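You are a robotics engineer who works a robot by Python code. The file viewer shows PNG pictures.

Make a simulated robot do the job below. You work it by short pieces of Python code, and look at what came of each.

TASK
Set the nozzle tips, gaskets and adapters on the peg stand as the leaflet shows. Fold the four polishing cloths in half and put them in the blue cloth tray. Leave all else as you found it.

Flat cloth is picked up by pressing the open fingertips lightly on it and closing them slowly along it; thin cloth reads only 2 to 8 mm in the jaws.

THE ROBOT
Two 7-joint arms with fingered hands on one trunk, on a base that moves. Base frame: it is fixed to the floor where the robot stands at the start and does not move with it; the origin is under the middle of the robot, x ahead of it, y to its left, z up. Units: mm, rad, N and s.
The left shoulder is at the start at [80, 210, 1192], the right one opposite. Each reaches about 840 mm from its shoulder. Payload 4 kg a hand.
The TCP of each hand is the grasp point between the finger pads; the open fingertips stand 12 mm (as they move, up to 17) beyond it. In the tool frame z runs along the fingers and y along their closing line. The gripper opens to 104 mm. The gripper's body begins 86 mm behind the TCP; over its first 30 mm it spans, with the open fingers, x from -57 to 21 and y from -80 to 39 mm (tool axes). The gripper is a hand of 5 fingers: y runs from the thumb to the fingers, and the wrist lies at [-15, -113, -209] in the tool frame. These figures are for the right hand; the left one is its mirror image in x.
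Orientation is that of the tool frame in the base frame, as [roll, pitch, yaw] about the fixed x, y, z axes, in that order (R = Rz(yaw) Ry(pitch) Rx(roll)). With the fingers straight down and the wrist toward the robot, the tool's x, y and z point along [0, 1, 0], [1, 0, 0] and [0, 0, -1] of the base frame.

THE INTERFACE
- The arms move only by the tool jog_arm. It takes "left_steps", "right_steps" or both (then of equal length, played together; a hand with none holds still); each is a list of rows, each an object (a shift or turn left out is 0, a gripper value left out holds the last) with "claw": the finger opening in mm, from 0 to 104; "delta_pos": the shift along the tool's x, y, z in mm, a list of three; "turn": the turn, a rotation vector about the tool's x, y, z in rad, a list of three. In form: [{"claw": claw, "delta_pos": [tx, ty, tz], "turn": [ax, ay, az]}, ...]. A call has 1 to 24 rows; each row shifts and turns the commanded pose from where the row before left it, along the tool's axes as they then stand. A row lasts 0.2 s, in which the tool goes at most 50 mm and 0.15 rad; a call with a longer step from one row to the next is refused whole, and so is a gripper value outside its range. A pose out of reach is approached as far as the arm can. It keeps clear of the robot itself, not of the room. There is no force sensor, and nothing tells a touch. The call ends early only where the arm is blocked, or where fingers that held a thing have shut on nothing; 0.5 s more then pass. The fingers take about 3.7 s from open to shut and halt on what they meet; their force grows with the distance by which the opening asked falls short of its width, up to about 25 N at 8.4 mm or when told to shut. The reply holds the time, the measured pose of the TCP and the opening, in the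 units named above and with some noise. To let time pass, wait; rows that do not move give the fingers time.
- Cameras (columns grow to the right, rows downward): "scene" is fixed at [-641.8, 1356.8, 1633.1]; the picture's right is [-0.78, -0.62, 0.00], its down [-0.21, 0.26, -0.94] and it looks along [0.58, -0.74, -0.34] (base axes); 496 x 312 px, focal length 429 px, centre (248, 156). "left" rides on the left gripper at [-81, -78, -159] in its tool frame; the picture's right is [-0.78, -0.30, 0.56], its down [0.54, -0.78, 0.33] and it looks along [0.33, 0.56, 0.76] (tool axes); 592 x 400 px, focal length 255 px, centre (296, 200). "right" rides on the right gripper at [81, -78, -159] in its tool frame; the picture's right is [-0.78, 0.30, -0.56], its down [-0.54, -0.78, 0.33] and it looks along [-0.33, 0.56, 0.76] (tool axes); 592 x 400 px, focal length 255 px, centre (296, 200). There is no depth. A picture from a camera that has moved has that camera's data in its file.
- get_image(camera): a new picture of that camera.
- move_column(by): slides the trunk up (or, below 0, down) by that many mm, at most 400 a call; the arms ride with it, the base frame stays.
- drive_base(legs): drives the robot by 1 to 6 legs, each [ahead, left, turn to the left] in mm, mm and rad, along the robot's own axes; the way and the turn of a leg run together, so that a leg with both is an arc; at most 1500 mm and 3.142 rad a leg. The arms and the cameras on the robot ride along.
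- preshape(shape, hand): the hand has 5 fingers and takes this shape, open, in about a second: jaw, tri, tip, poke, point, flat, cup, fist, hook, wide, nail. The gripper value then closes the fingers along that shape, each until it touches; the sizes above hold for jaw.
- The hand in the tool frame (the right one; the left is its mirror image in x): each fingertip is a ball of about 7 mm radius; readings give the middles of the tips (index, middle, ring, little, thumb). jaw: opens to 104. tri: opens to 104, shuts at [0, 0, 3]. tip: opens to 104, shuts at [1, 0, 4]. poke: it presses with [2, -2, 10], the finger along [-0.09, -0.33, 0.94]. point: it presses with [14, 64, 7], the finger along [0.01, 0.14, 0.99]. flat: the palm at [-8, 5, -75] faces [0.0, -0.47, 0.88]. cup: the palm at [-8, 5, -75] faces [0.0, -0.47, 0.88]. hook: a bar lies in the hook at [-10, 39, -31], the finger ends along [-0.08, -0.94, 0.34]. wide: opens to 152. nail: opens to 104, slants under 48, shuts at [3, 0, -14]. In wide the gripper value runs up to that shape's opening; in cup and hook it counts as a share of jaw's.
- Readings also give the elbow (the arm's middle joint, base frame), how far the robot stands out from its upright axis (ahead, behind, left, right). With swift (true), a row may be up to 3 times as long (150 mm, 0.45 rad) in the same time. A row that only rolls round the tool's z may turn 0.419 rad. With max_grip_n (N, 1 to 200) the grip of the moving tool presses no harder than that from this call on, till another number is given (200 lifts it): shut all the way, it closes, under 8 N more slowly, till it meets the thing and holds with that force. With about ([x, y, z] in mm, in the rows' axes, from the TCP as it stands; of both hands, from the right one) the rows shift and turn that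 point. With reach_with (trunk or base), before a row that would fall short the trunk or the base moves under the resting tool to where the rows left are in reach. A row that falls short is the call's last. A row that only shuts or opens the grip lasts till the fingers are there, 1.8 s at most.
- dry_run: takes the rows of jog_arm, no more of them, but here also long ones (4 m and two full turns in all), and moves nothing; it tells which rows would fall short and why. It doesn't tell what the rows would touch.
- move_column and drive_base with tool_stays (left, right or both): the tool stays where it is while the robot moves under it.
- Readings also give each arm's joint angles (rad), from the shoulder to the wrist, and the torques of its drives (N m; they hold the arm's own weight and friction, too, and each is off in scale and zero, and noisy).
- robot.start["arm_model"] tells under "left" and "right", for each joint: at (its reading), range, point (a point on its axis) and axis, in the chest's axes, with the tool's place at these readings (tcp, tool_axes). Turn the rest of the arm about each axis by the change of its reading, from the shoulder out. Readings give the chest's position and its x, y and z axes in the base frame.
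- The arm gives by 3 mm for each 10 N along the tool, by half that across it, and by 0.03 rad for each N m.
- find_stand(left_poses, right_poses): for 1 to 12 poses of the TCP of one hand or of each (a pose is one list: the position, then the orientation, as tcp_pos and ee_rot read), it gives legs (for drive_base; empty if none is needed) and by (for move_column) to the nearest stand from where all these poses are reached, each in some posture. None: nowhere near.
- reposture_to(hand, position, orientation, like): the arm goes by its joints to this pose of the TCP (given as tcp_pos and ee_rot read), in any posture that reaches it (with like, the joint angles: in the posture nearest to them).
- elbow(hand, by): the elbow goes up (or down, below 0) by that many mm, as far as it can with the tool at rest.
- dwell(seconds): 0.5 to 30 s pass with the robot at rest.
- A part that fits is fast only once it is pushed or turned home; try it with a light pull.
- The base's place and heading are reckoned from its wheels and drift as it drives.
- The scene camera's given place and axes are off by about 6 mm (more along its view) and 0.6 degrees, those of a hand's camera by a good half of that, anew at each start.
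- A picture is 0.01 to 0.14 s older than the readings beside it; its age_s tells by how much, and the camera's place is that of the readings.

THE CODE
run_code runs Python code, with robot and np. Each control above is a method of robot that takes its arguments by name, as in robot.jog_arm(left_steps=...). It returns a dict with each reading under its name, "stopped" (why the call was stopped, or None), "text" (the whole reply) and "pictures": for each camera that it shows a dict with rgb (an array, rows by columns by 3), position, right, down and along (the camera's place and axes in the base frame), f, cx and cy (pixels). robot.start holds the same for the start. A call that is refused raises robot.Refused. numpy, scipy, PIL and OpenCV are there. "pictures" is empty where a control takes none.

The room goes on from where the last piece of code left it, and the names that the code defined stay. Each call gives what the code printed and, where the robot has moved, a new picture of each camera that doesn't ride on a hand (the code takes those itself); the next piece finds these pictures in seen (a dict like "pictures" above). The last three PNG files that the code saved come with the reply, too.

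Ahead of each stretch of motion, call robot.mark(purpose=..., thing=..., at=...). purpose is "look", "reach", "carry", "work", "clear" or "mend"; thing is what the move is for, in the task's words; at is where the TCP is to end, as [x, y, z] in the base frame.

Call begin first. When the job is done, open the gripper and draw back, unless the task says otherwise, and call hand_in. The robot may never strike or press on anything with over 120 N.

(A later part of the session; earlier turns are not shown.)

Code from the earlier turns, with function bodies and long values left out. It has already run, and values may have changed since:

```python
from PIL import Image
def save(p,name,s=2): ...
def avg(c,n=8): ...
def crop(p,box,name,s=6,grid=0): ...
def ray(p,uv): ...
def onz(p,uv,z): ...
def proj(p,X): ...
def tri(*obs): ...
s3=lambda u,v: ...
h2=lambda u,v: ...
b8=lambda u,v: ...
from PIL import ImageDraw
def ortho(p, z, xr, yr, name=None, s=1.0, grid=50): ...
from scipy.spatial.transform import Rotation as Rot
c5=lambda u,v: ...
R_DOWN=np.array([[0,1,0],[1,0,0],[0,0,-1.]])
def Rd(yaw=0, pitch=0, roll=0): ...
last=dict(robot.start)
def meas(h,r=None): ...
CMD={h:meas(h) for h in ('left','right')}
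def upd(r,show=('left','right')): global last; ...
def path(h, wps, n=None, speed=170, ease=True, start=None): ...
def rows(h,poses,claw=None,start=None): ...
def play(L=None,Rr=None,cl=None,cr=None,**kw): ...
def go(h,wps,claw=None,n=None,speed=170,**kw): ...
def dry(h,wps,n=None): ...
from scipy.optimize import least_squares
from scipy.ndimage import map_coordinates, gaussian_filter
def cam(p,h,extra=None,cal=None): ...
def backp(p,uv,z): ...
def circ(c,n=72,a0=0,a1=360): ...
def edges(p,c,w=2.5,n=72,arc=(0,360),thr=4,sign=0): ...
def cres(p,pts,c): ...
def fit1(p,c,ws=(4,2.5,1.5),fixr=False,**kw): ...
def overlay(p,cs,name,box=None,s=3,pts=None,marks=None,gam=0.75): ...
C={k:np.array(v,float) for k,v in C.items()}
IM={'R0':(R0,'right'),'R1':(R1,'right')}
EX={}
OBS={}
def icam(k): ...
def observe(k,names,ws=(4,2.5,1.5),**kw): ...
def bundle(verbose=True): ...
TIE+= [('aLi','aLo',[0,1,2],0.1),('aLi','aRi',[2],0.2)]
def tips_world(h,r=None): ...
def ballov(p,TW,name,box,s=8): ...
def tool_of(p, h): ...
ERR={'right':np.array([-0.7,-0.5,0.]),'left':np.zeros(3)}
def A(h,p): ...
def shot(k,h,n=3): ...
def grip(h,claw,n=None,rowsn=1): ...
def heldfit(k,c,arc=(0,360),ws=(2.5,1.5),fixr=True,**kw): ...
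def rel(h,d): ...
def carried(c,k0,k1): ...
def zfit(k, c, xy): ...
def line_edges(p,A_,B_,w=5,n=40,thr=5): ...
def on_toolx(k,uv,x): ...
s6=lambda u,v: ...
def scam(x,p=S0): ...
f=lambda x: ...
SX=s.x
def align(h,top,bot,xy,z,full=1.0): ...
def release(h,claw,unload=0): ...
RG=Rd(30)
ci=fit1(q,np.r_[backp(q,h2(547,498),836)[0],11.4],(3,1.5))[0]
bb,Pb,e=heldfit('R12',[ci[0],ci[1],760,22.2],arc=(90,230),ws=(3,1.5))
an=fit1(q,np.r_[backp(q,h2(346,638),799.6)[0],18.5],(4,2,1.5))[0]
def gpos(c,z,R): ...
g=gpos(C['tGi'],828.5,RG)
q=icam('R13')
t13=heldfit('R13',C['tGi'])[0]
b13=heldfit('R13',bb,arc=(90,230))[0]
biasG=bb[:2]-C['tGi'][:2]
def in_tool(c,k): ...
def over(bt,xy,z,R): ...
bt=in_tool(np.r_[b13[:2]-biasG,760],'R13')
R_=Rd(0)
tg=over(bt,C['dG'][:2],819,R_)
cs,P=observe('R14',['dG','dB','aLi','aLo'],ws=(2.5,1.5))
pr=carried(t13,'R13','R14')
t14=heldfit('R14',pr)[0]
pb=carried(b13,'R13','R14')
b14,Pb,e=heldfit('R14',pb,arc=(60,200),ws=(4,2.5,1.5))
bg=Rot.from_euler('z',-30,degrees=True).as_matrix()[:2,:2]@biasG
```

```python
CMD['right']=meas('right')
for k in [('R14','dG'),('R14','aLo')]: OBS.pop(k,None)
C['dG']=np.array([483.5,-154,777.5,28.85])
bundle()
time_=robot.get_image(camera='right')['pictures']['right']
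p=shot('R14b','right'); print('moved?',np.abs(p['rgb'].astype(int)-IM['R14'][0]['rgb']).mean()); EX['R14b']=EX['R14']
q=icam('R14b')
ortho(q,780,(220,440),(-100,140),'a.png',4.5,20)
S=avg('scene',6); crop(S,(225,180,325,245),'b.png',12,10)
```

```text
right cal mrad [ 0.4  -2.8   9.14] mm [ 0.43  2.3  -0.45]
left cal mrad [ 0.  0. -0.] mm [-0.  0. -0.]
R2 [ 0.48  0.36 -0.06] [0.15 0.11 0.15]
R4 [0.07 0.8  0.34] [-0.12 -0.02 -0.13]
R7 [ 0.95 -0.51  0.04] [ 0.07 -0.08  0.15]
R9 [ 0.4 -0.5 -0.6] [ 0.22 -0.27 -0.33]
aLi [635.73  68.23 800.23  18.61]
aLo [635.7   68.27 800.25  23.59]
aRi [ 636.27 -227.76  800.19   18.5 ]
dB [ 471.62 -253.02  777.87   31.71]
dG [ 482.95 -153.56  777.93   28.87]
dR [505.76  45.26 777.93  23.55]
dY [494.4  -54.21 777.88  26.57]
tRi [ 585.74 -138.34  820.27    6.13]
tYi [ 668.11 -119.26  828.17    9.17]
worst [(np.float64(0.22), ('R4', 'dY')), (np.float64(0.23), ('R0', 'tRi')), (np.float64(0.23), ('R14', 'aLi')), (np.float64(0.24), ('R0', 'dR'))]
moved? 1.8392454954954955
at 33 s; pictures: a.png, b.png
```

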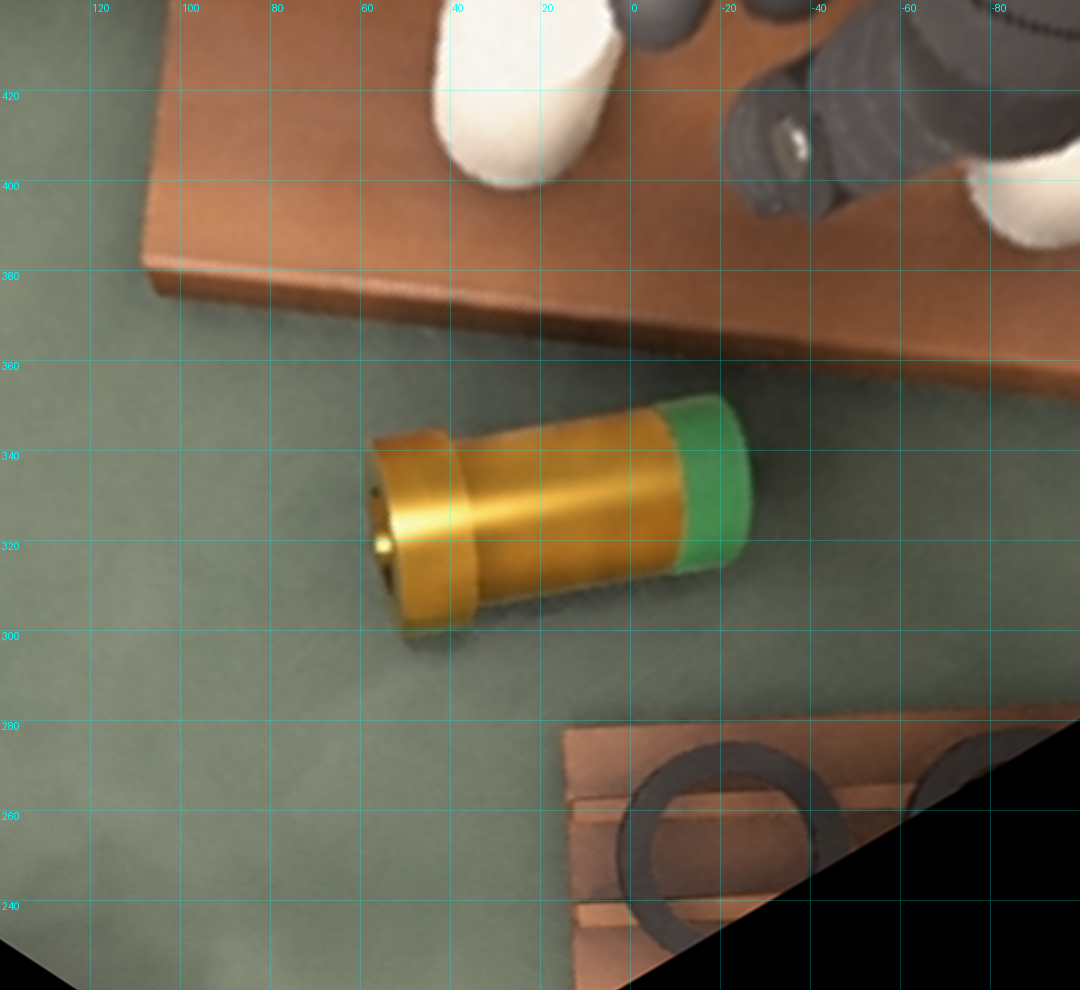

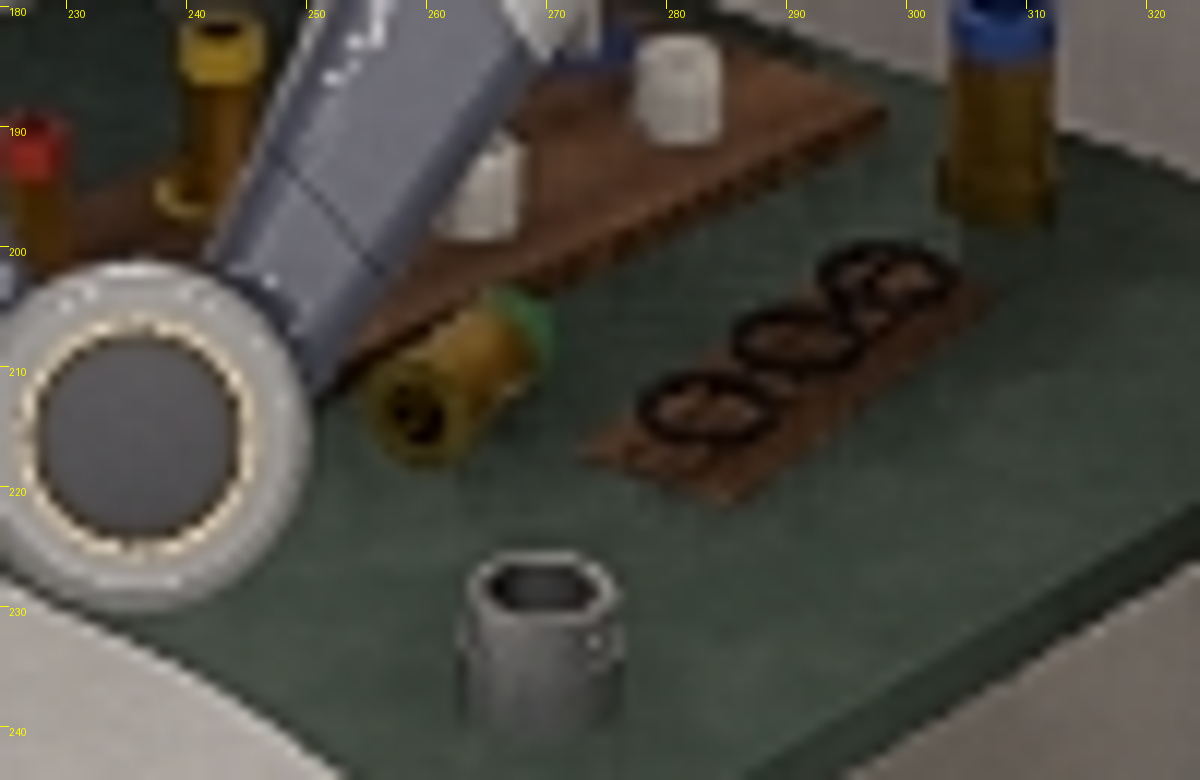

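```python
def frame(a):
    a=a/np.linalg.norm(a); u=np.cross(a,[0.3,0.5,0.81]); u/=np.linalg.norm(u); return a,u,np.cross(a,u)
def model_pts(p,foot,a,M):
    # returns list of (h,r,kind,param) edges visible: silhouettes and rims
    a,u,v=frame(a); o=p['position']; w=o-foot; w=w-a*(w@a); D=np.linalg.norm(w); w/=D; t=np.cross(a,w); hc=(o-foot)@a
    X=[];T=[]
    for (h0,h1,r) in M['sil']:
        al=np.arccos(r/D)
        for sg in (1,-1):
            for h in np.linspace(h0,h1,max(3,int((h1-h0)/2.5))):
                X.append(foot+a*h+r*(np.cos(al)*w+sg*np.sin(al)*t)); T.append(a)
    for (h,r,face) in M['rim']:
        full=face*(hc-h)>0
        for th in np.radians(np.arange(-180,180,8) if full else np.arange(-72,73,8)):
            X.append(foot+a*h+r*(np.cos(th)*w+np.sin(th)*t)); T.append(-np.sin(th)*w+np.cos(th)*t)
    return np.array(X),np.array(T)
def fitpose(p,foot,a,M,ws=(3,2,1.2),mask=None,prior=(3,0.06),extra=None):
    foot=np.array(foot,float); a=np.array(a,float); a/=np.linalg.norm(a); f0,a0=foot.copy(),a.copy(); im=p['rgb'].astype(np.float32)
    for w in ws:
        X,T=model_pts(p,foot,a,M); uv=proj(p,X); t=proj(p,X+0.05*T)-uv; t/=np.linalg.norm(t,axis=1)[:,None]; N=np.c_[t[:,1],-t[:,0]]
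        s=np.arange(-w-1,w+1.01,0.1); idx=[];pts=[]
        for k in range(len(X)):
            if mask is not None and mask(uv[k]): continue
            Q=uv[k]+s[:,None]*N[k]; v=np.stack([map_coordinates(im[...,j],[Q[:,1],Q[:,0]],order=1) for j in range(3)],1)
            m=np.linalg.norm(np.gradient(gaussian_filter(v,(5,0),mode='nearest'),axis=0)*10,axis=1)[10:-10]; i=np.argmax(m)
            if m[i]>5 and 0<i<len(m)-1: idx.append(k); pts.append(Q[10+i])
        pts=np.array(pts); mid=foot+a*35
        def tf(x,Y): return mid+x[:3]+Rot.from_rotvec(x[3:]).apply(Y-mid)
        def res(x):
            e=((proj(p,tf(x,X[idx]))-pts)*N[idx]).sum(1); an=Rot.from_rotvec(x[3:]).apply(a); fn=tf(x,foot[None])[0]
            r_=[np.sign(e)*np.sqrt(np.log1p((e/0.35)**2)),(fn+35*an-f0-35*a0)/prior[0],(an-a0)/prior[1],[x[3:]@a*100]]
            if extra: r_.append(extra(fn,an))
            return np.concatenate(r_)
        x=least_squares(res,np.zeros(6)+1e-4,x_scale=[1,1,1,.02,.02,.02]).x
        foot,a=tf(x,foot[None])[0],Rot.from_rotvec(x[3:]).apply(a)
    e=((proj(p,tf(x,X[idx]))-pts)*N[idx]).sum(1)
    return foot,a,pts,np.median(np.abs(e))
def showpose(p,foot,a,M,name,pts=None,s=7,pad=25,cs=()):
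    uv=proj(p,model_pts(p,foot,a,M)[0]); box=[int(max(0,uv[:,0].min()-pad)),int(max(0,uv[:,1].min()-pad)),int(min(592,uv[:,0].max()+pad)),int(min(400,uv[:,1].max()+pad))]
    overlay(p,cs,name,box,s,pts); im=Image.open(name); d=ImageDraw.Draw(im)
    for u in (uv-box[:2]+.5)*s: d.ellipse([u[0]-1,u[1]-1,u[0]+1,u[1]+1],fill=(0,255,255))
    im.save(name)
MG={'sil':[(19,60,18.0),(64,74,18.5),(2,14,22.2)],'rim':[(76,18.5,1),(62,18.5,0),(0,22.2,-1),(16,22.2,0)]}
ont=lambda f,a:np.array([(f[2]+8*a[2]-781.6)/0.4,(f[2]+76*a[2]-778.5)/0.4])
fG,aG,P,e=fitpose(q,[320.3,54,781.5],[0.166,-0.986,-0.04],MG,extra=ont); print(fG,aG,e)
showpose(q,fG,aG,MG,'a.png',P)
def Rlean(yaw,lean): return (Rot.from_euler('z',yaw,degrees=True)*Rot.from_euler('x',lean,degrees=True)).as_matrix()@R_DOWN
yawG=np.degrees(np.arctan2(aG[0],-aG[1])); RP=Rlean(yawG,45); print(yawG,RP[:,2])
cG=fG+37*aG; gP=cG-RP@np.array([0,0,3.5]); print(gP)
rs=dry('right',[(gP+[0,-15,55],RP),(gP,RP)],n=12)
st=(gP,RP)
for psi in (50,70,90):
    RQ=Rlean(psi,-42.7)
    ps=path('right',[(gP+[0,-15,55],RP),(gP,RP)],n=6)+path('right',[(gP+[0,0,45],RP),((380,-50,875),Rlean((yawG+psi)/2,-5)),((483,-154,858),RQ),((483,-154,815),RQ)],n=18,start=st)
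    print(psi,robot.dry_run(right_steps=rows('right',ps))['text'])
for nm,uv in [('ring joint',(356,216))]: print([on_toolx('R7',uv,x).round(0) for x in (-14,-18,-22)])
```

```text
[319.52  54.97 782.03] [ 0.18 -0.98 -0.04] 0.21085358233476864
10.602596192916064 [-0.13  0.7  -0.71]
[326.77  16.2  782.89]
every row is in reach
right fingertips at the last pose, as now bent (base frame): [[336.0, 28.0, 786.0], [337.0, 15.0, 773.0], [330.0, -41.0, 804.0], [331.0, -53.0, 801.0], [316.0, 17.0, 780.0]]
50 every row is in reach
right fingertips at the last pose, as now bent (base frame): [[487.0, -143.0, 806.0], [497.0, -152.0, 818.0], [464.0, -146.0, 873.0], [466.0, -151.0, 885.0], [478.0, -163.0, 813.0]]
70 every row is in reach
right fingertips at the last pose, as now bent (base frame): [[483.0, -142.0, 806.0], [496.0, -148.0, 818.0], [462.0, -154.0, 873.0], [465.0, -157.0, 885.0], [481.0, -165.0, 813.0]]
90 every row is in reach
right fingertips at the last pose, as now bent (base frame): [[479.0, -143.0, 806.0], [492.0, -144.0, 818.0], [463.0, -161.0, 873.0], [467.0, -163.0, 885.0], [485.0, -165.0, 813.0]]
[array([-14.,  17., -47.]), array([-18.,  21., -42.]), array([-22.,  26., -37.])]
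at 33 s; pictures: scene, a.png
```

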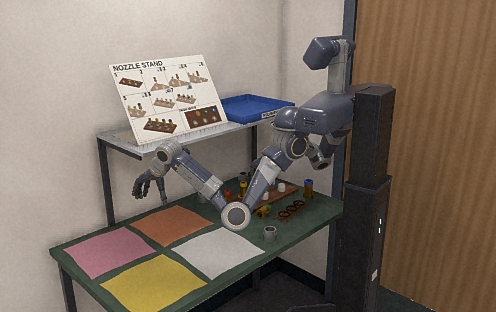

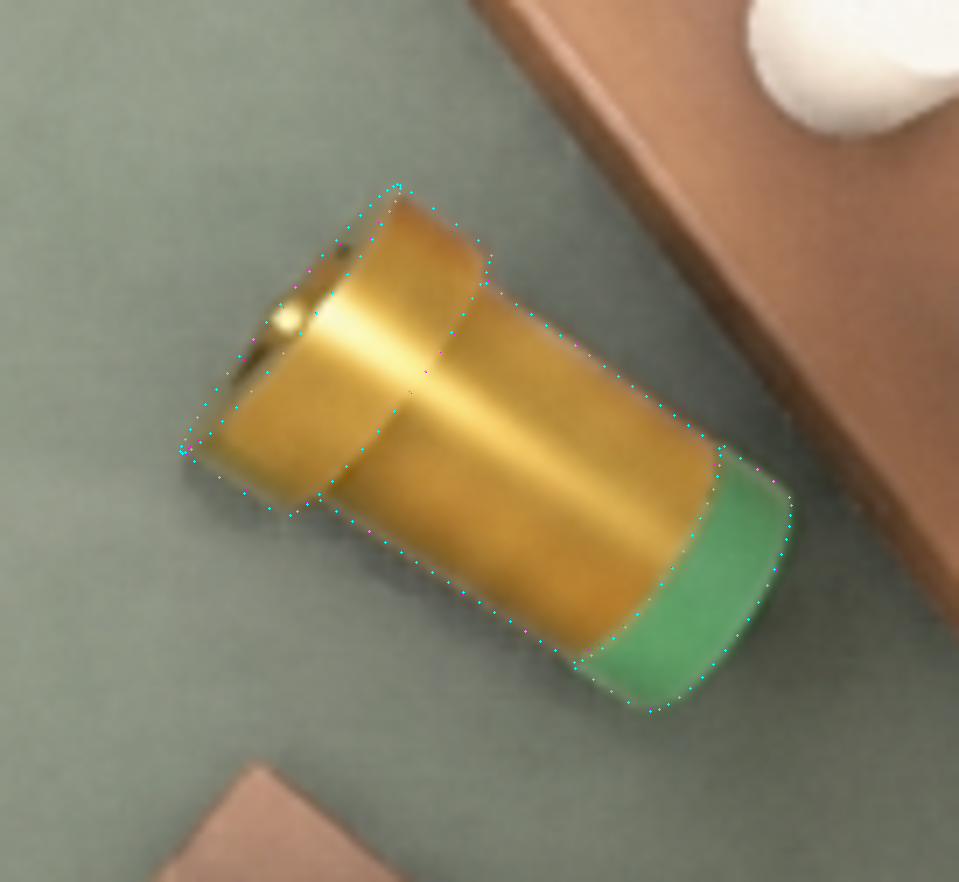

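```python
ERR['right']=np.zeros(3)
cG=fG+38*aG; gP=cG-RP@np.array([0,0,3.5])
robot.mark(purpose='mend',thing='green nozzle tip',at=gP.round().tolist())
r=go('right',[(gP+[2,-8,42],RP)],claw=46,n=9)
p=shot('R15','right'); q=icam('R15'); print(r['right_fingertips'],r['right_joint angles'])
f2,a2,P,e=fitpose(q,fG,aG,MG,extra=ont); print(f2,a2,e,f2-fG)
showpose(q,f2,a2,MG,'a.png',P,5,60); save(p,'b.png',2)
```

```text
right tcp [329.6   7.  824.5] err [ 0.64 -0.22 -0.35] roterr(mrad) [-2.  3. -6.] grip 45.2 elbow [79.0, -420.0, 976.0]
t 35.4 stopped None chest [2.0, 0.8, 1190.9]
[[9.2, 29.3, 3.9], [-9.4, 30.4, 3.9], [-24.3, -6.5, -54.6], [-36.2, -8.0, -62.4], [0.3, -30.8, 2.6]] [1.51, 0.724, -2.375, 2.023, 0.442, -0.501, 1.075]
[318.94  54.09 781.48] [ 0.17 -0.98 -0.03] 0.2318125610425627 [-0.58 -0.88 -0.54]
at 35 s; pictures: scene, a.png, b.png
```

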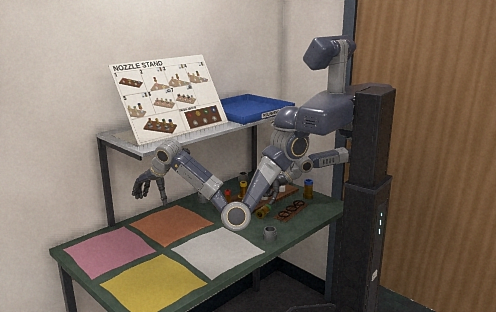

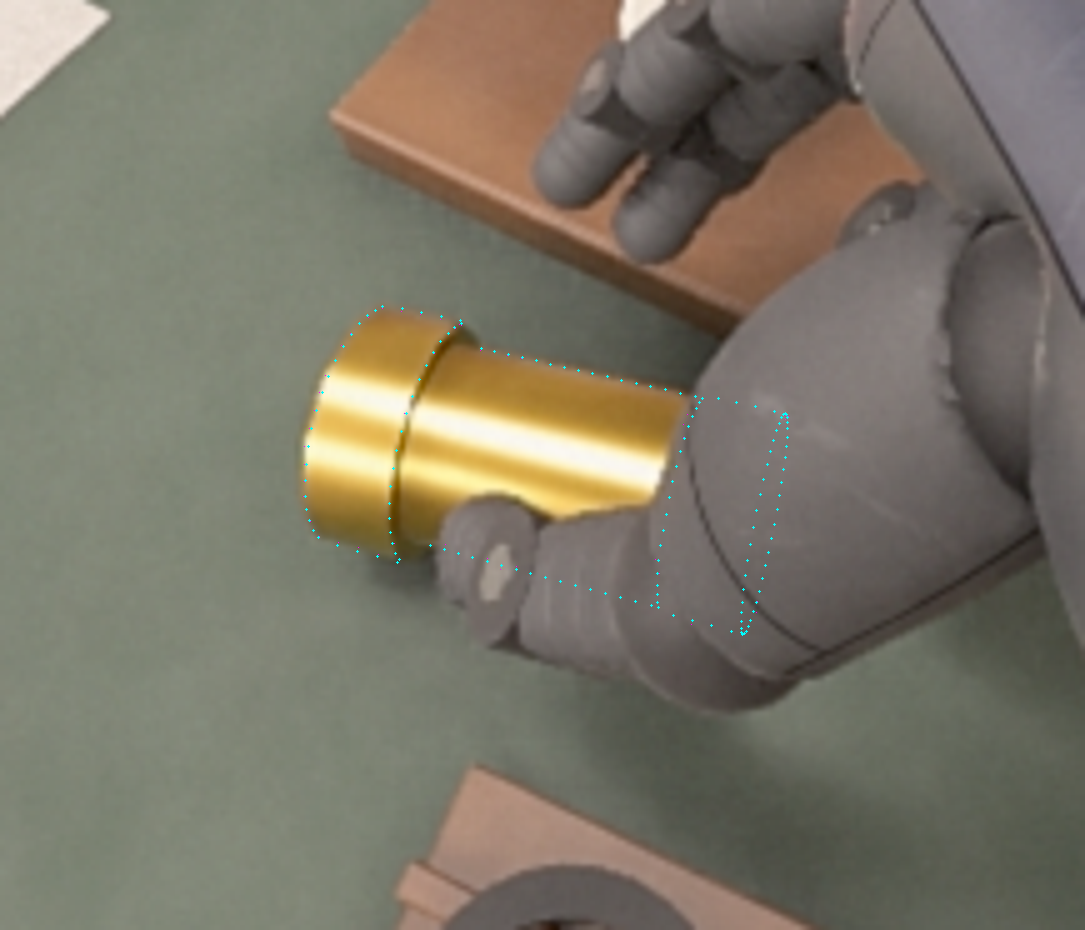

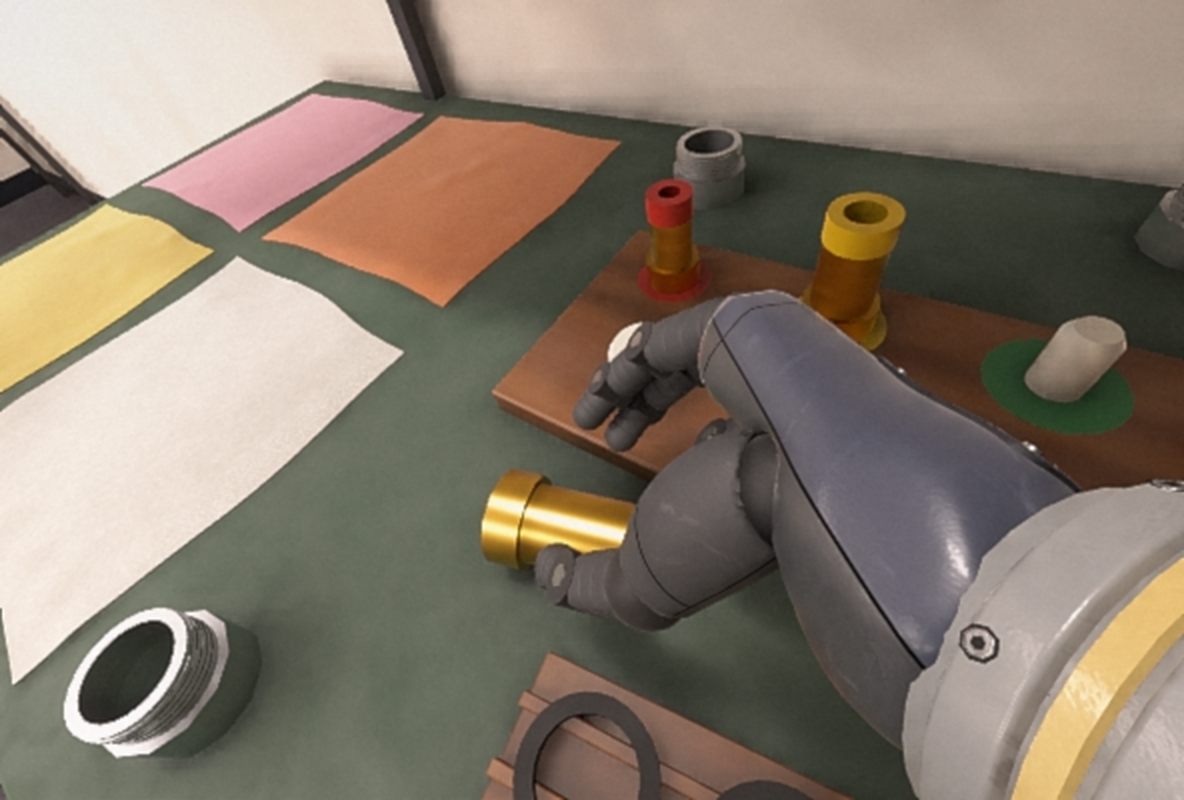

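```python
C['sR']=np.r_[C['dR'][:2],837.8,6.2]; C['sY']=np.r_[C['dY'][:2],846,9.2]
C['g1i']=np.array([252,-23,775,18.3]); C['g1o']=np.array([252,-23,775,25.5])
TIE+=[('g1i','g1o',[0,1,2],0.1),('aNi','aLi',[2],0.2)]
observe('R12',['aNi'],ws=(2.5,1.5)); observe('R13',['aNi'],ws=(2.5,1.5)); observe('R9',['sR'],ws=(3,1.5)); observe('R14',['sR','g1i','g1o'],ws=(4,2,1.5))
cs,P=observe('R15',['aNi','dG','aLi','sR','sY','g1i','g1o'],ws=(4,2,1.5))
overlay(icam('R15'),cs,'a.png',None,2,P)
bundle()
```

```text
R12 aNi [196.47 153.62 799.6   18.58] 72 0.13
R13 aNi [196.23 153.67 799.6   18.64] 72 0.12
R9 sR [505.21  45.42 837.8    6.21] 69 0.14
R14 sR [505.52  45.65 837.8    5.95] 72 0.1
R14 g1i [249.97 -23.86 775.    18.17] 39 0.25
R14 g1o [249.56 -24.31 775.    26.44] 44 0.27
R15 aNi [195.48 152.97 799.6   18.53] 72 0.17
R15 dG [ 480.91 -153.78  777.93   28.77] 60 0.21
R15 aLi [632.17  66.61 800.23  18.12] 72 0.12
R15 sR [503.3   44.5  837.8    5.93] 72 0.11
R15 sY [492.81 -55.   846.     9.11] 72 0.11
R15 g1i [248.4  -24.58 775.    19.09] 32 0.15
R15 g1o [248.33 -24.7  775.    26.34] 40 0.17
right cal mrad [ 0.32 -3.05  8.86] mm [ 0.18  2.48 -0.46]
left cal mrad [-0. -0. -0.] mm [-0. -0. -0.]
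R2 [ 0.29  0.46 -0.39] [0.18 0.16 0.02]
R4 [ 0.31  0.89 -0.07] [-0.13  0.1  -0.17]
R7 [ 0.92 -0.42 -0.1 ] [ 0.09 -0.07  0.07]
R9 [ 0.47 -0.03 -1.29] [ 0.2  -0.1  -0.27]
aLi [635.57  68.41 799.71  18.61]
aLo [635.53  68.45 799.73  23.6 ]
aNi [195.87 153.44 799.67  18.57]
aRi [ 636.14 -227.84  799.66   18.52]
dB [ 471.33 -253.16  777.35   31.72]
dG [ 482.63 -153.57  777.36   28.92]
dR [505.49  45.45 777.39  23.57]
dY [494.12 -54.1  777.34  26.6 ]
g1i [249.29 -24.   775.71  18.61]
g1o [249.07 -24.14 775.68  26.2 ]
sR [504.7   45.62 837.86   6.11]
sY [494.33 -54.32 845.89   9.17]
tRi [ 585.57 -138.32  819.74    6.14]
tYi [ 668.02 -119.23  827.64    9.18]
worst [(np.float64(0.24), ('R15', 'g1o')), (np.float64(0.29), ('R14', 'g1o')), (np.float64(0.41), ('R15', 'g1i')), (np.float64(0.53), ('R14', 'g1i'))]
at 35 s; pictures: a.png
```

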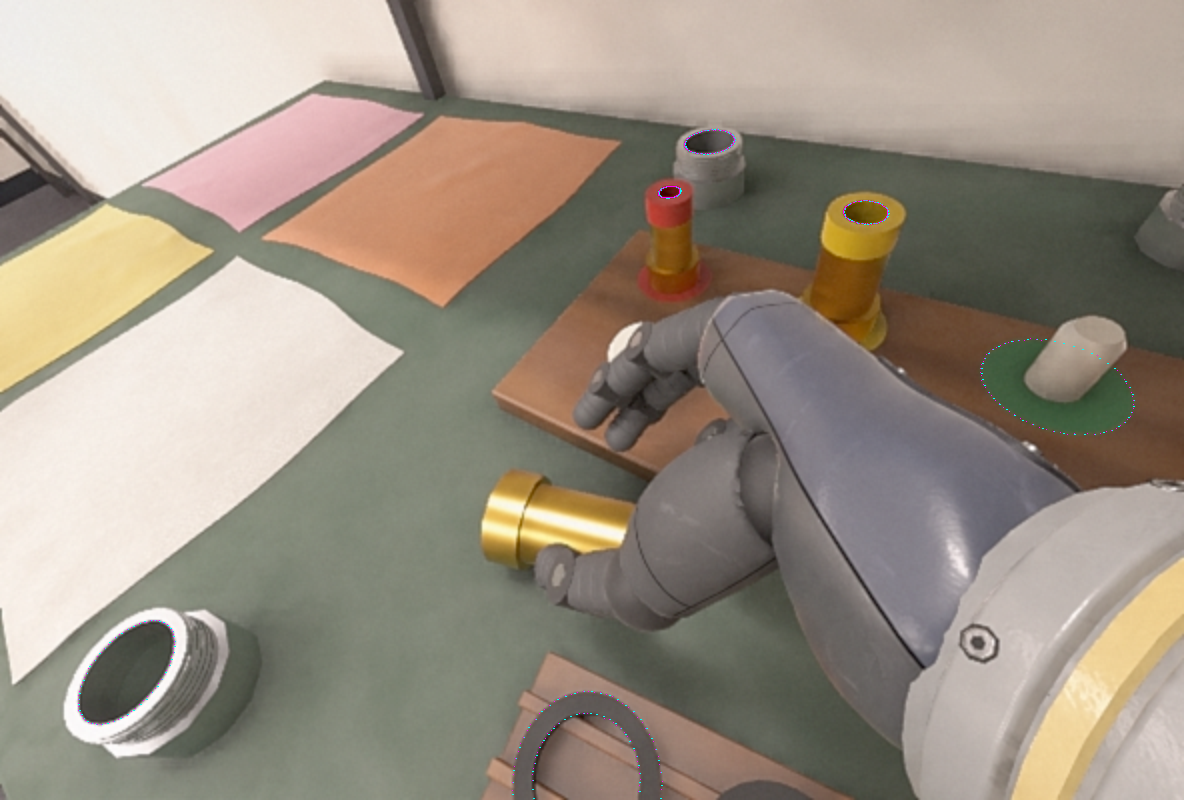

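```python
q=icam('R15'); f2,a2,P,e=fitpose(q,f2,a2,MG,extra=ont,mask=lambda u:u[0]>315); print(f2,a2)
ERR['right']=np.array([0.6,-0.2,-0.3])
cG=f2+38*a2; gP=cG-RP@np.array([0,0.3,3.5])
r=go('right',[(A('right',gP+[0,0,20]),RP),(A('right',gP),RP)],n=5)
p=shot('R16','right',2); f3,a3,P,e=fitpose(icam('R16'),f2,a2,MG,extra=ont,mask=lambda u:u[0]>318); print(f3,a3,'mid in tool',in_tool(f3+38*a3,'R16'))
if np.linalg.norm(f3-f2)<2.5:
    r=grip('right',0,200)
    p=shot('R17','right'); q=icam('R17')
    f4,a4,P,e=fitpose(q,f3,a3,MG,extra=ont,mask=lambda u:u[0]>315); print(f4,a4,e,'mid in tool',in_tool(f4+38*a4,'R17'))
    showpose(q,f4,a4,MG,'a.png',P,7,30)
```

```text
[319.21  54.87 781.54] [ 0.18 -0.98 -0.04]
right tcp [326.3  15.6 785.3] err [0.59 0.36 2.39] roterr(mrad) [-0. -6. -5.] grip 45.2 elbow [74.0, -408.0, 965.0]
t 36.9 stopped None chest [1.4, 0.8, 1191.0]
[316.93  53.81 781.96] [ 0.19 -0.98 -0.04] mid in tool [-2.61 -1.8   4.5 ]
at 37 s; pictures: scene
```

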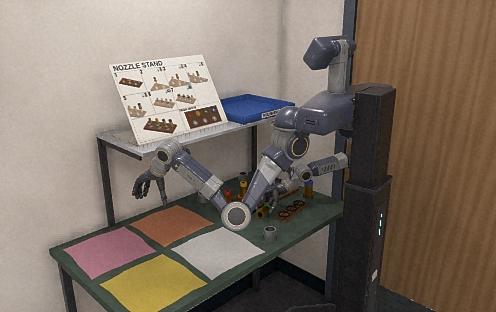

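```python
p=shot('R16','right',3); q=icam('R16'); print(last['right_fingertips'])
showpose(q,f3,a3,MG,'a.png',None,6,55)
S=avg('scene',8); crop(dict(S,rgb=(255*(S['rgb']/255.)**0.6).astype(np.uint8)),(240,165,330,230),'b.png',14,10)
print(tips_world('right'))
```

```text
[[9.2, 29.3, 3.9], [-8.0, 29.5, 4.1], [-24.3, -6.5, -54.6], [-36.2, -8.0, -62.4], [0.3, -30.8, 2.6]]
[[353.45  29.96 789.19]
 [355.86  18.16 776.91]
 [329.77 -40.45 806.77]
 [330.8  -54.42 803.88]
 [295.64  12.11 783.51]]
at 37 s; pictures: a.png, b.png
```

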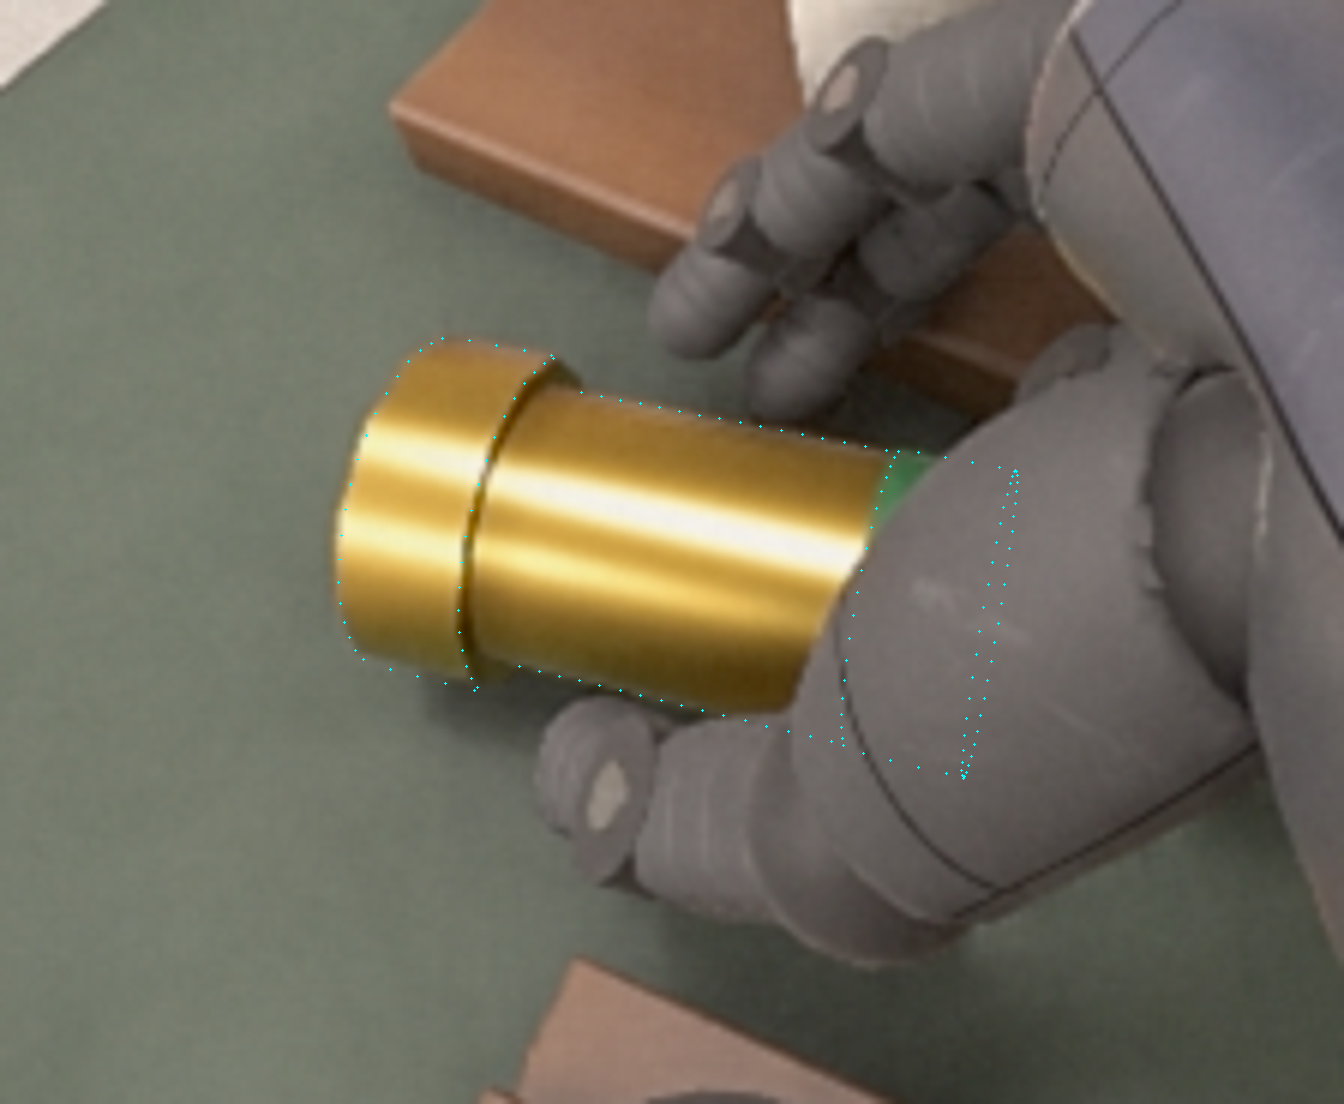

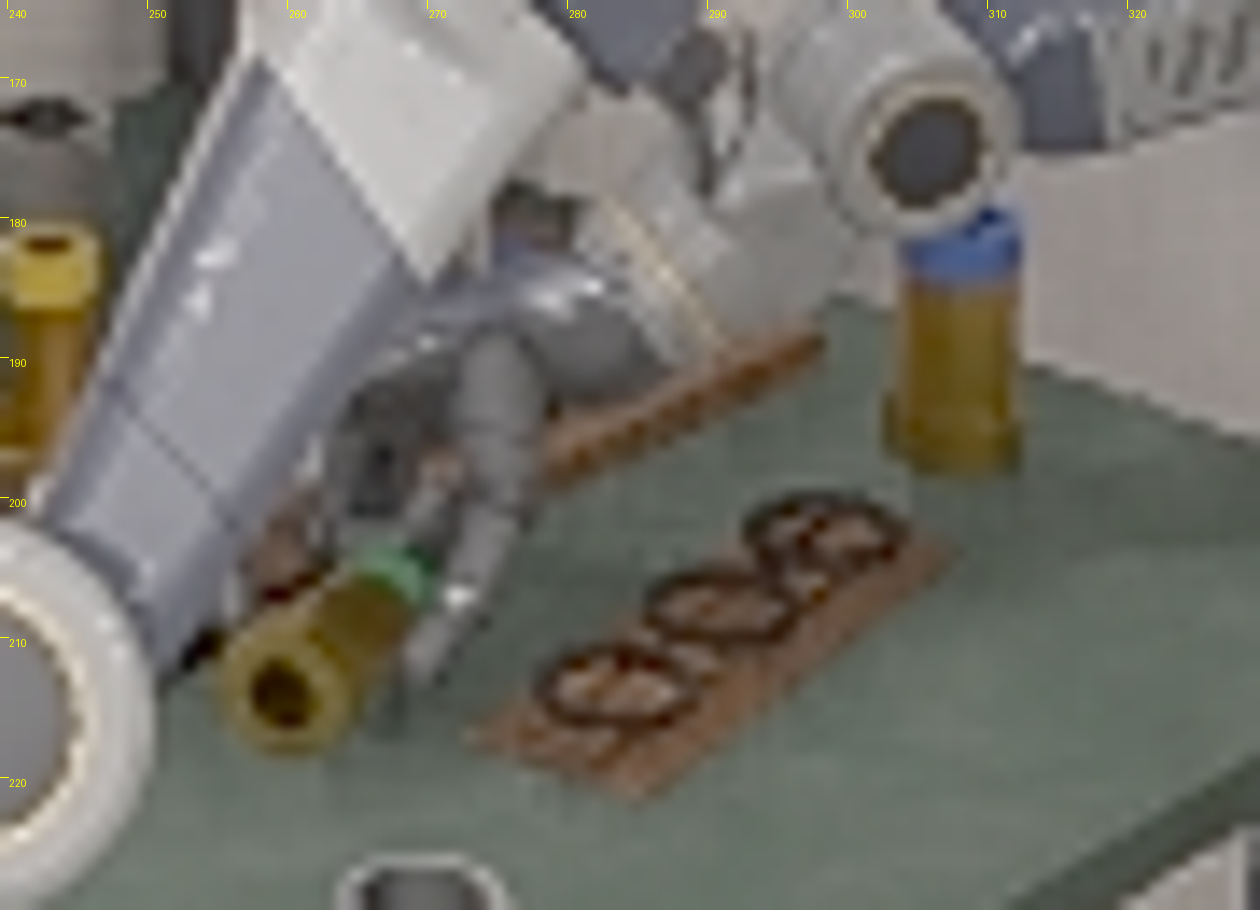

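```python
cs,P=observe('R16',['aNi','dG','aLi','sR','sY','g1o'],ws=(3,1.5))
for c,n in zip(cs,['aNi','dG','aLi','sR','sY','g1o']): print(n,c-C[n])
overlay(icam('R16'),cs,'a.png',None,2,P)
print(last['right_joint torques'],last['right_joint angles'])
```

```text
R16 aNi [195.27 152.79 799.67  18.49] 53 0.12
R16 dG [ 480.97 -153.68  777.36   28.91] 39 0.23
R16 aLi [632.56  67.16 799.71  18.22] 72 0.12
R16 sR [502.15  44.39 837.86   5.93] 72 0.1
R16 sY [491.75 -54.66 845.89   9.08] 72 0.14
R16 g1o [248.21 -24.5  775.68  26.04] 39 0.16
aNi [-0.6  -0.65  0.   -0.08]
dG [-1.66 -0.11  0.   -0.02]
aLi [-3.   -1.25  0.   -0.4 ]
sR [-2.55 -1.23  0.   -0.18]
sY [-2.58 -0.34  0.   -0.08]
g1o [-0.87 -0.36  0.   -0.16]
[0.04, 1.79, 2.01, 2.46, -0.36, 0.17, 0.01] [1.538, 0.665, -2.457, 1.897, 0.374, -0.394, 1.066]
at 37 s; pictures: a.png
```

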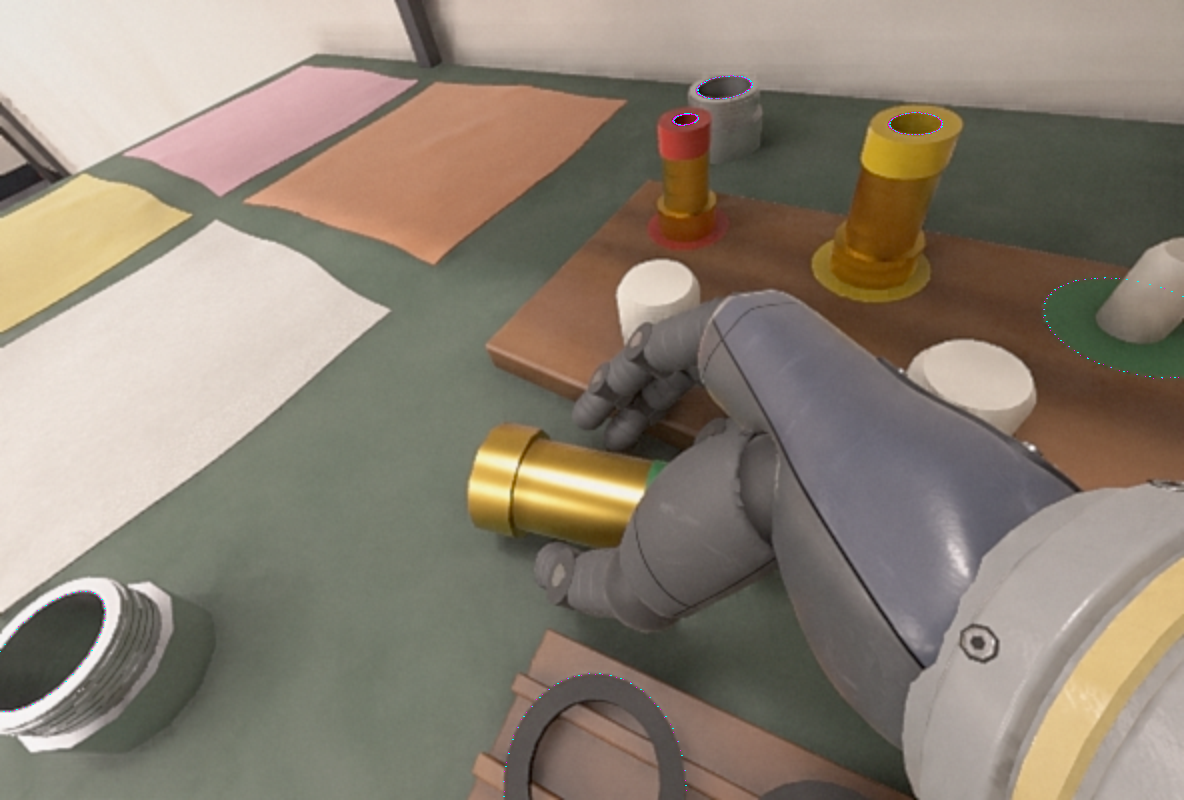

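```python
r=go('right',[(rel('right',(-1.8,-1.8,0)),None)],claw=39,n=2)
print(tips_world('right'))
p=shot('R16c','right',2); f3,a3,P,e=fitpose(icam('R16c'),f3,a3,MG,extra=ont,mask=lambda u:u[0]>315); print(f3,a3,'mid in tool',in_tool(f3+39*a3,'R16c'))
```

```text
right tcp [324.   13.9 784.1] err [0.09 0.46 1.19] roterr(mrad) [-1. -2. -6.] grip 37.1 elbow [72.0, -409.0, 966.0]
t 37.8 stopped None chest [1.6, 0.7, 1190.9]
[[347.33  27.55 787.46]
 [350.36  16.01 775.31]
 [326.94 -43.46 805.8 ]
 [328.03 -56.7  803.2 ]
 [296.67  10.52 781.93]]
[313.31  52.23 781.77] [ 0.18 -0.98 -0.04] mid in tool [-2.39 -3.46  3.18]
at 38 s; pictures: scene
```

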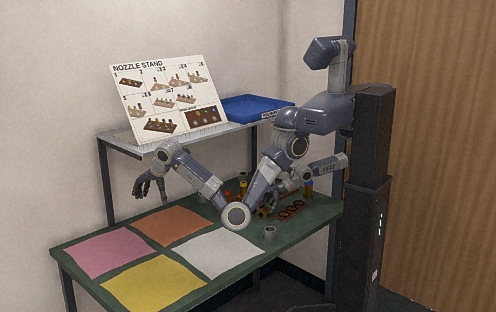

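```python
q=icam('R16c'); showpose(q,f3,a3,MG,'a.png',P,6,55); print(e)
for n in ['sY','g1o','aNi']: print(n,fit1(q,C[n],(3,1.5))[0]-C[n])
S=avg('scene',8); crop(dict(S,rgb=(255*(S['rgb']/255.)**0.6).astype(np.uint8)),(240,165,330,230),'b.png',14,10)
```

```text
0.2450044380952923
sY [-2.95 -0.32  0.   -0.12]
g1o [-0.94 -0.32  0.   -0.17]
aNi [-0.61 -0.89  0.   -0.13]
at 38 s; pictures: a.png, b.png
```

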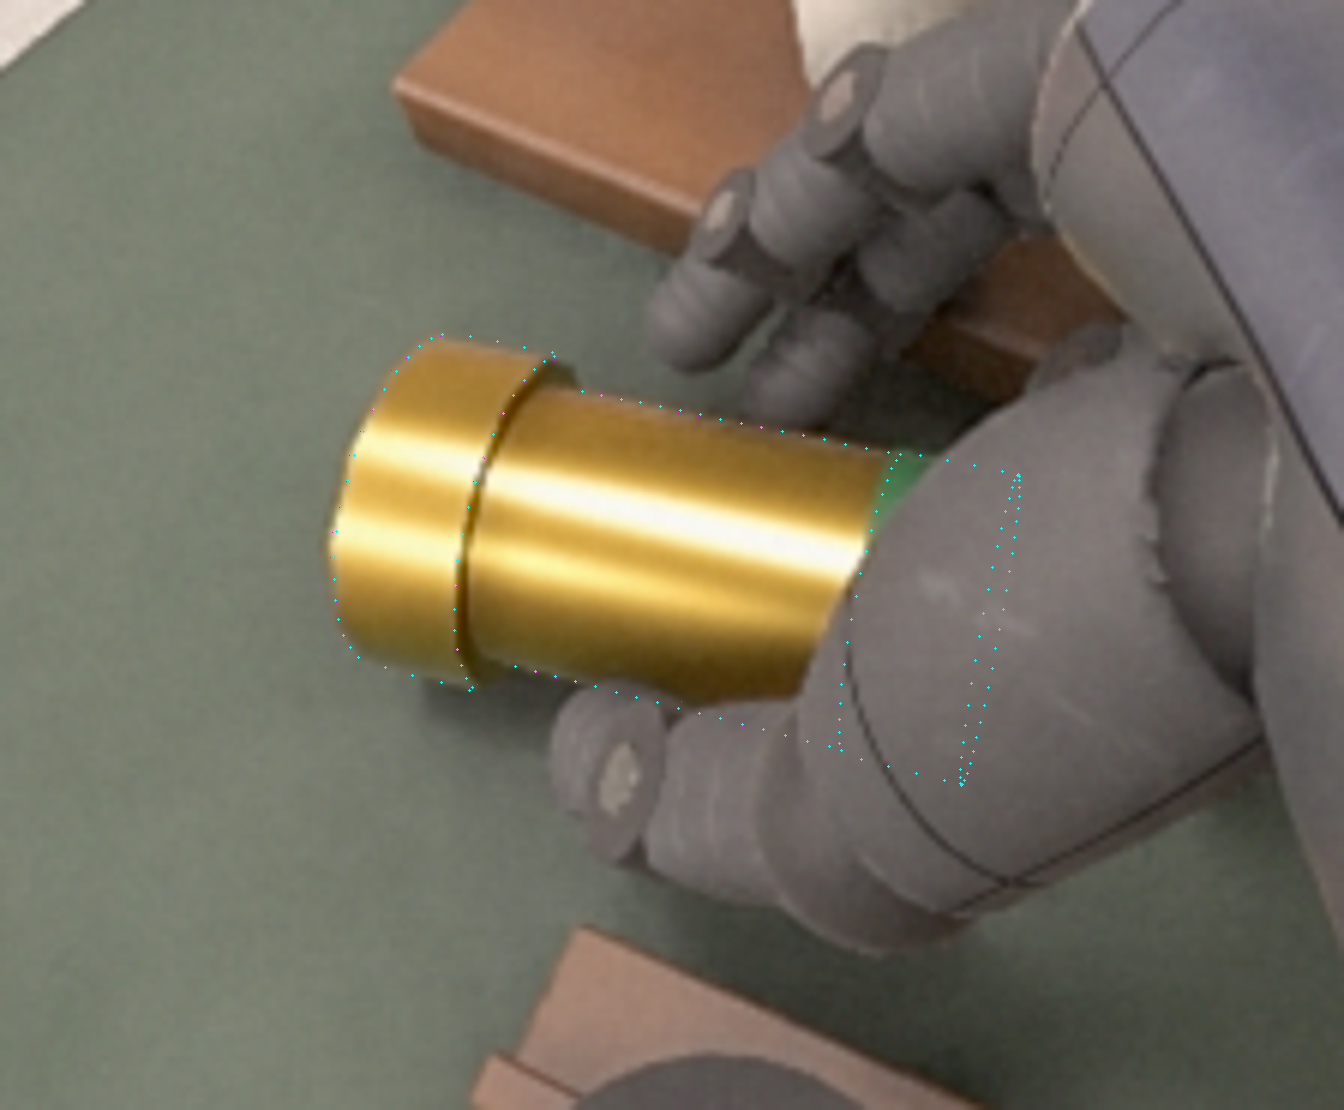

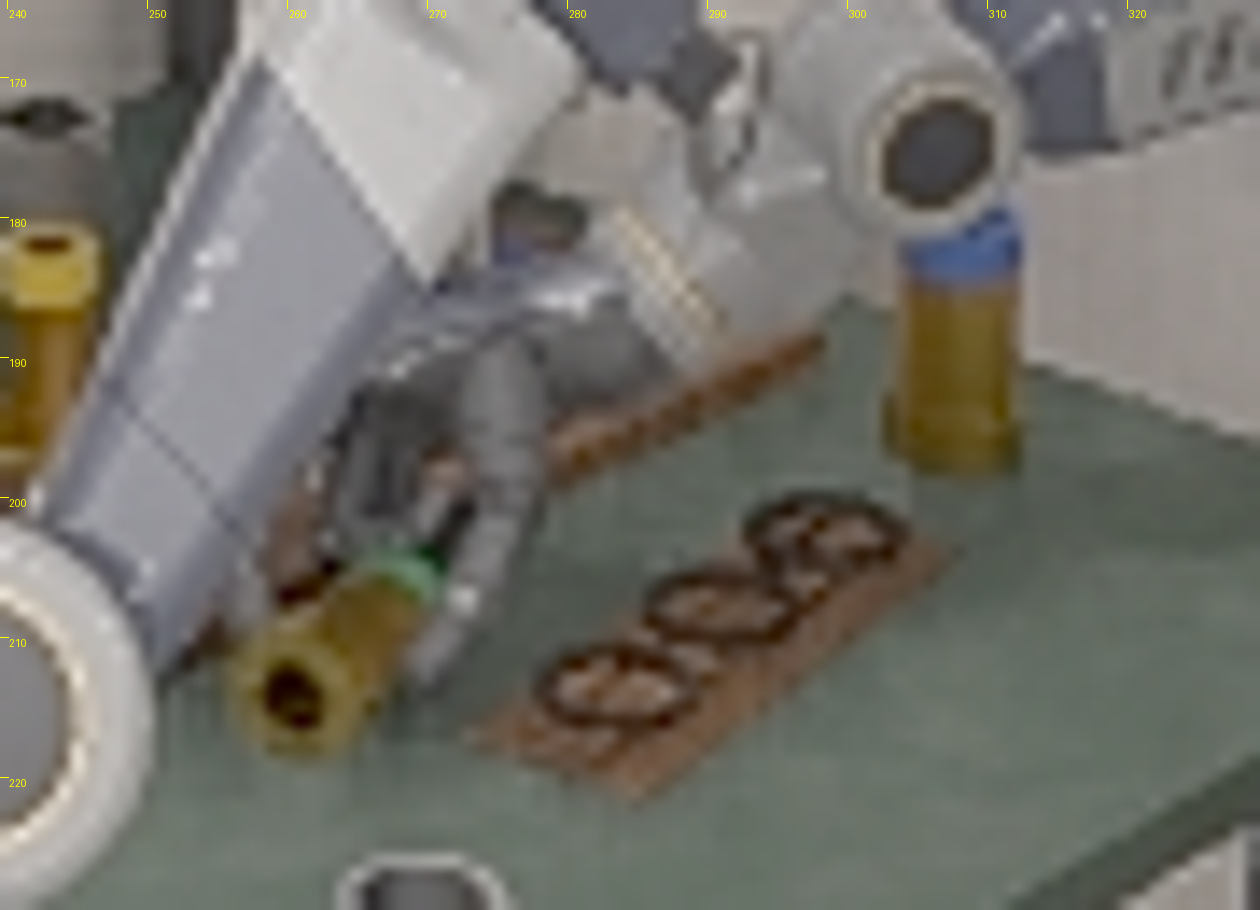

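```python
r=grip('right',0,200)
p=shot('R17','right'); q=icam('R17')
f4,a4,P,e=fitpose(q,f3+[2,0,0],a3,MG,extra=ont,mask=lambda u:u[0]>315,ws=(4,2,1.2)); print(f4,a4,e,'mid in tool',in_tool(f4+39*a4,'R17'))
showpose(q,f4,a4,MG,'a.png',P,7,35)
```

```text
right tcp [324.2  13.4 783.1] err [ 0.29 -0.04  0.19] roterr(mrad) [-4.  1. -5.] grip 24.9 elbow [73.0, -409.0, 966.0]
t 39.4 stopped None chest [2.0, 0.7, 1190.9]
[[9.0, 19.1, 5.2], [-7.5, 21.2, 4.0], [-25.2, -6.9, -62.1], [-36.2, -6.8, -66.6], [-0.2, -22.6, 2.3]]
[315.    51.81 781.6 ] [ 0.2  -0.98 -0.04] 0.20756129563290085 mid in tool [-1.92 -1.32  2.27]
at 39 s; pictures: scene, a.png
```

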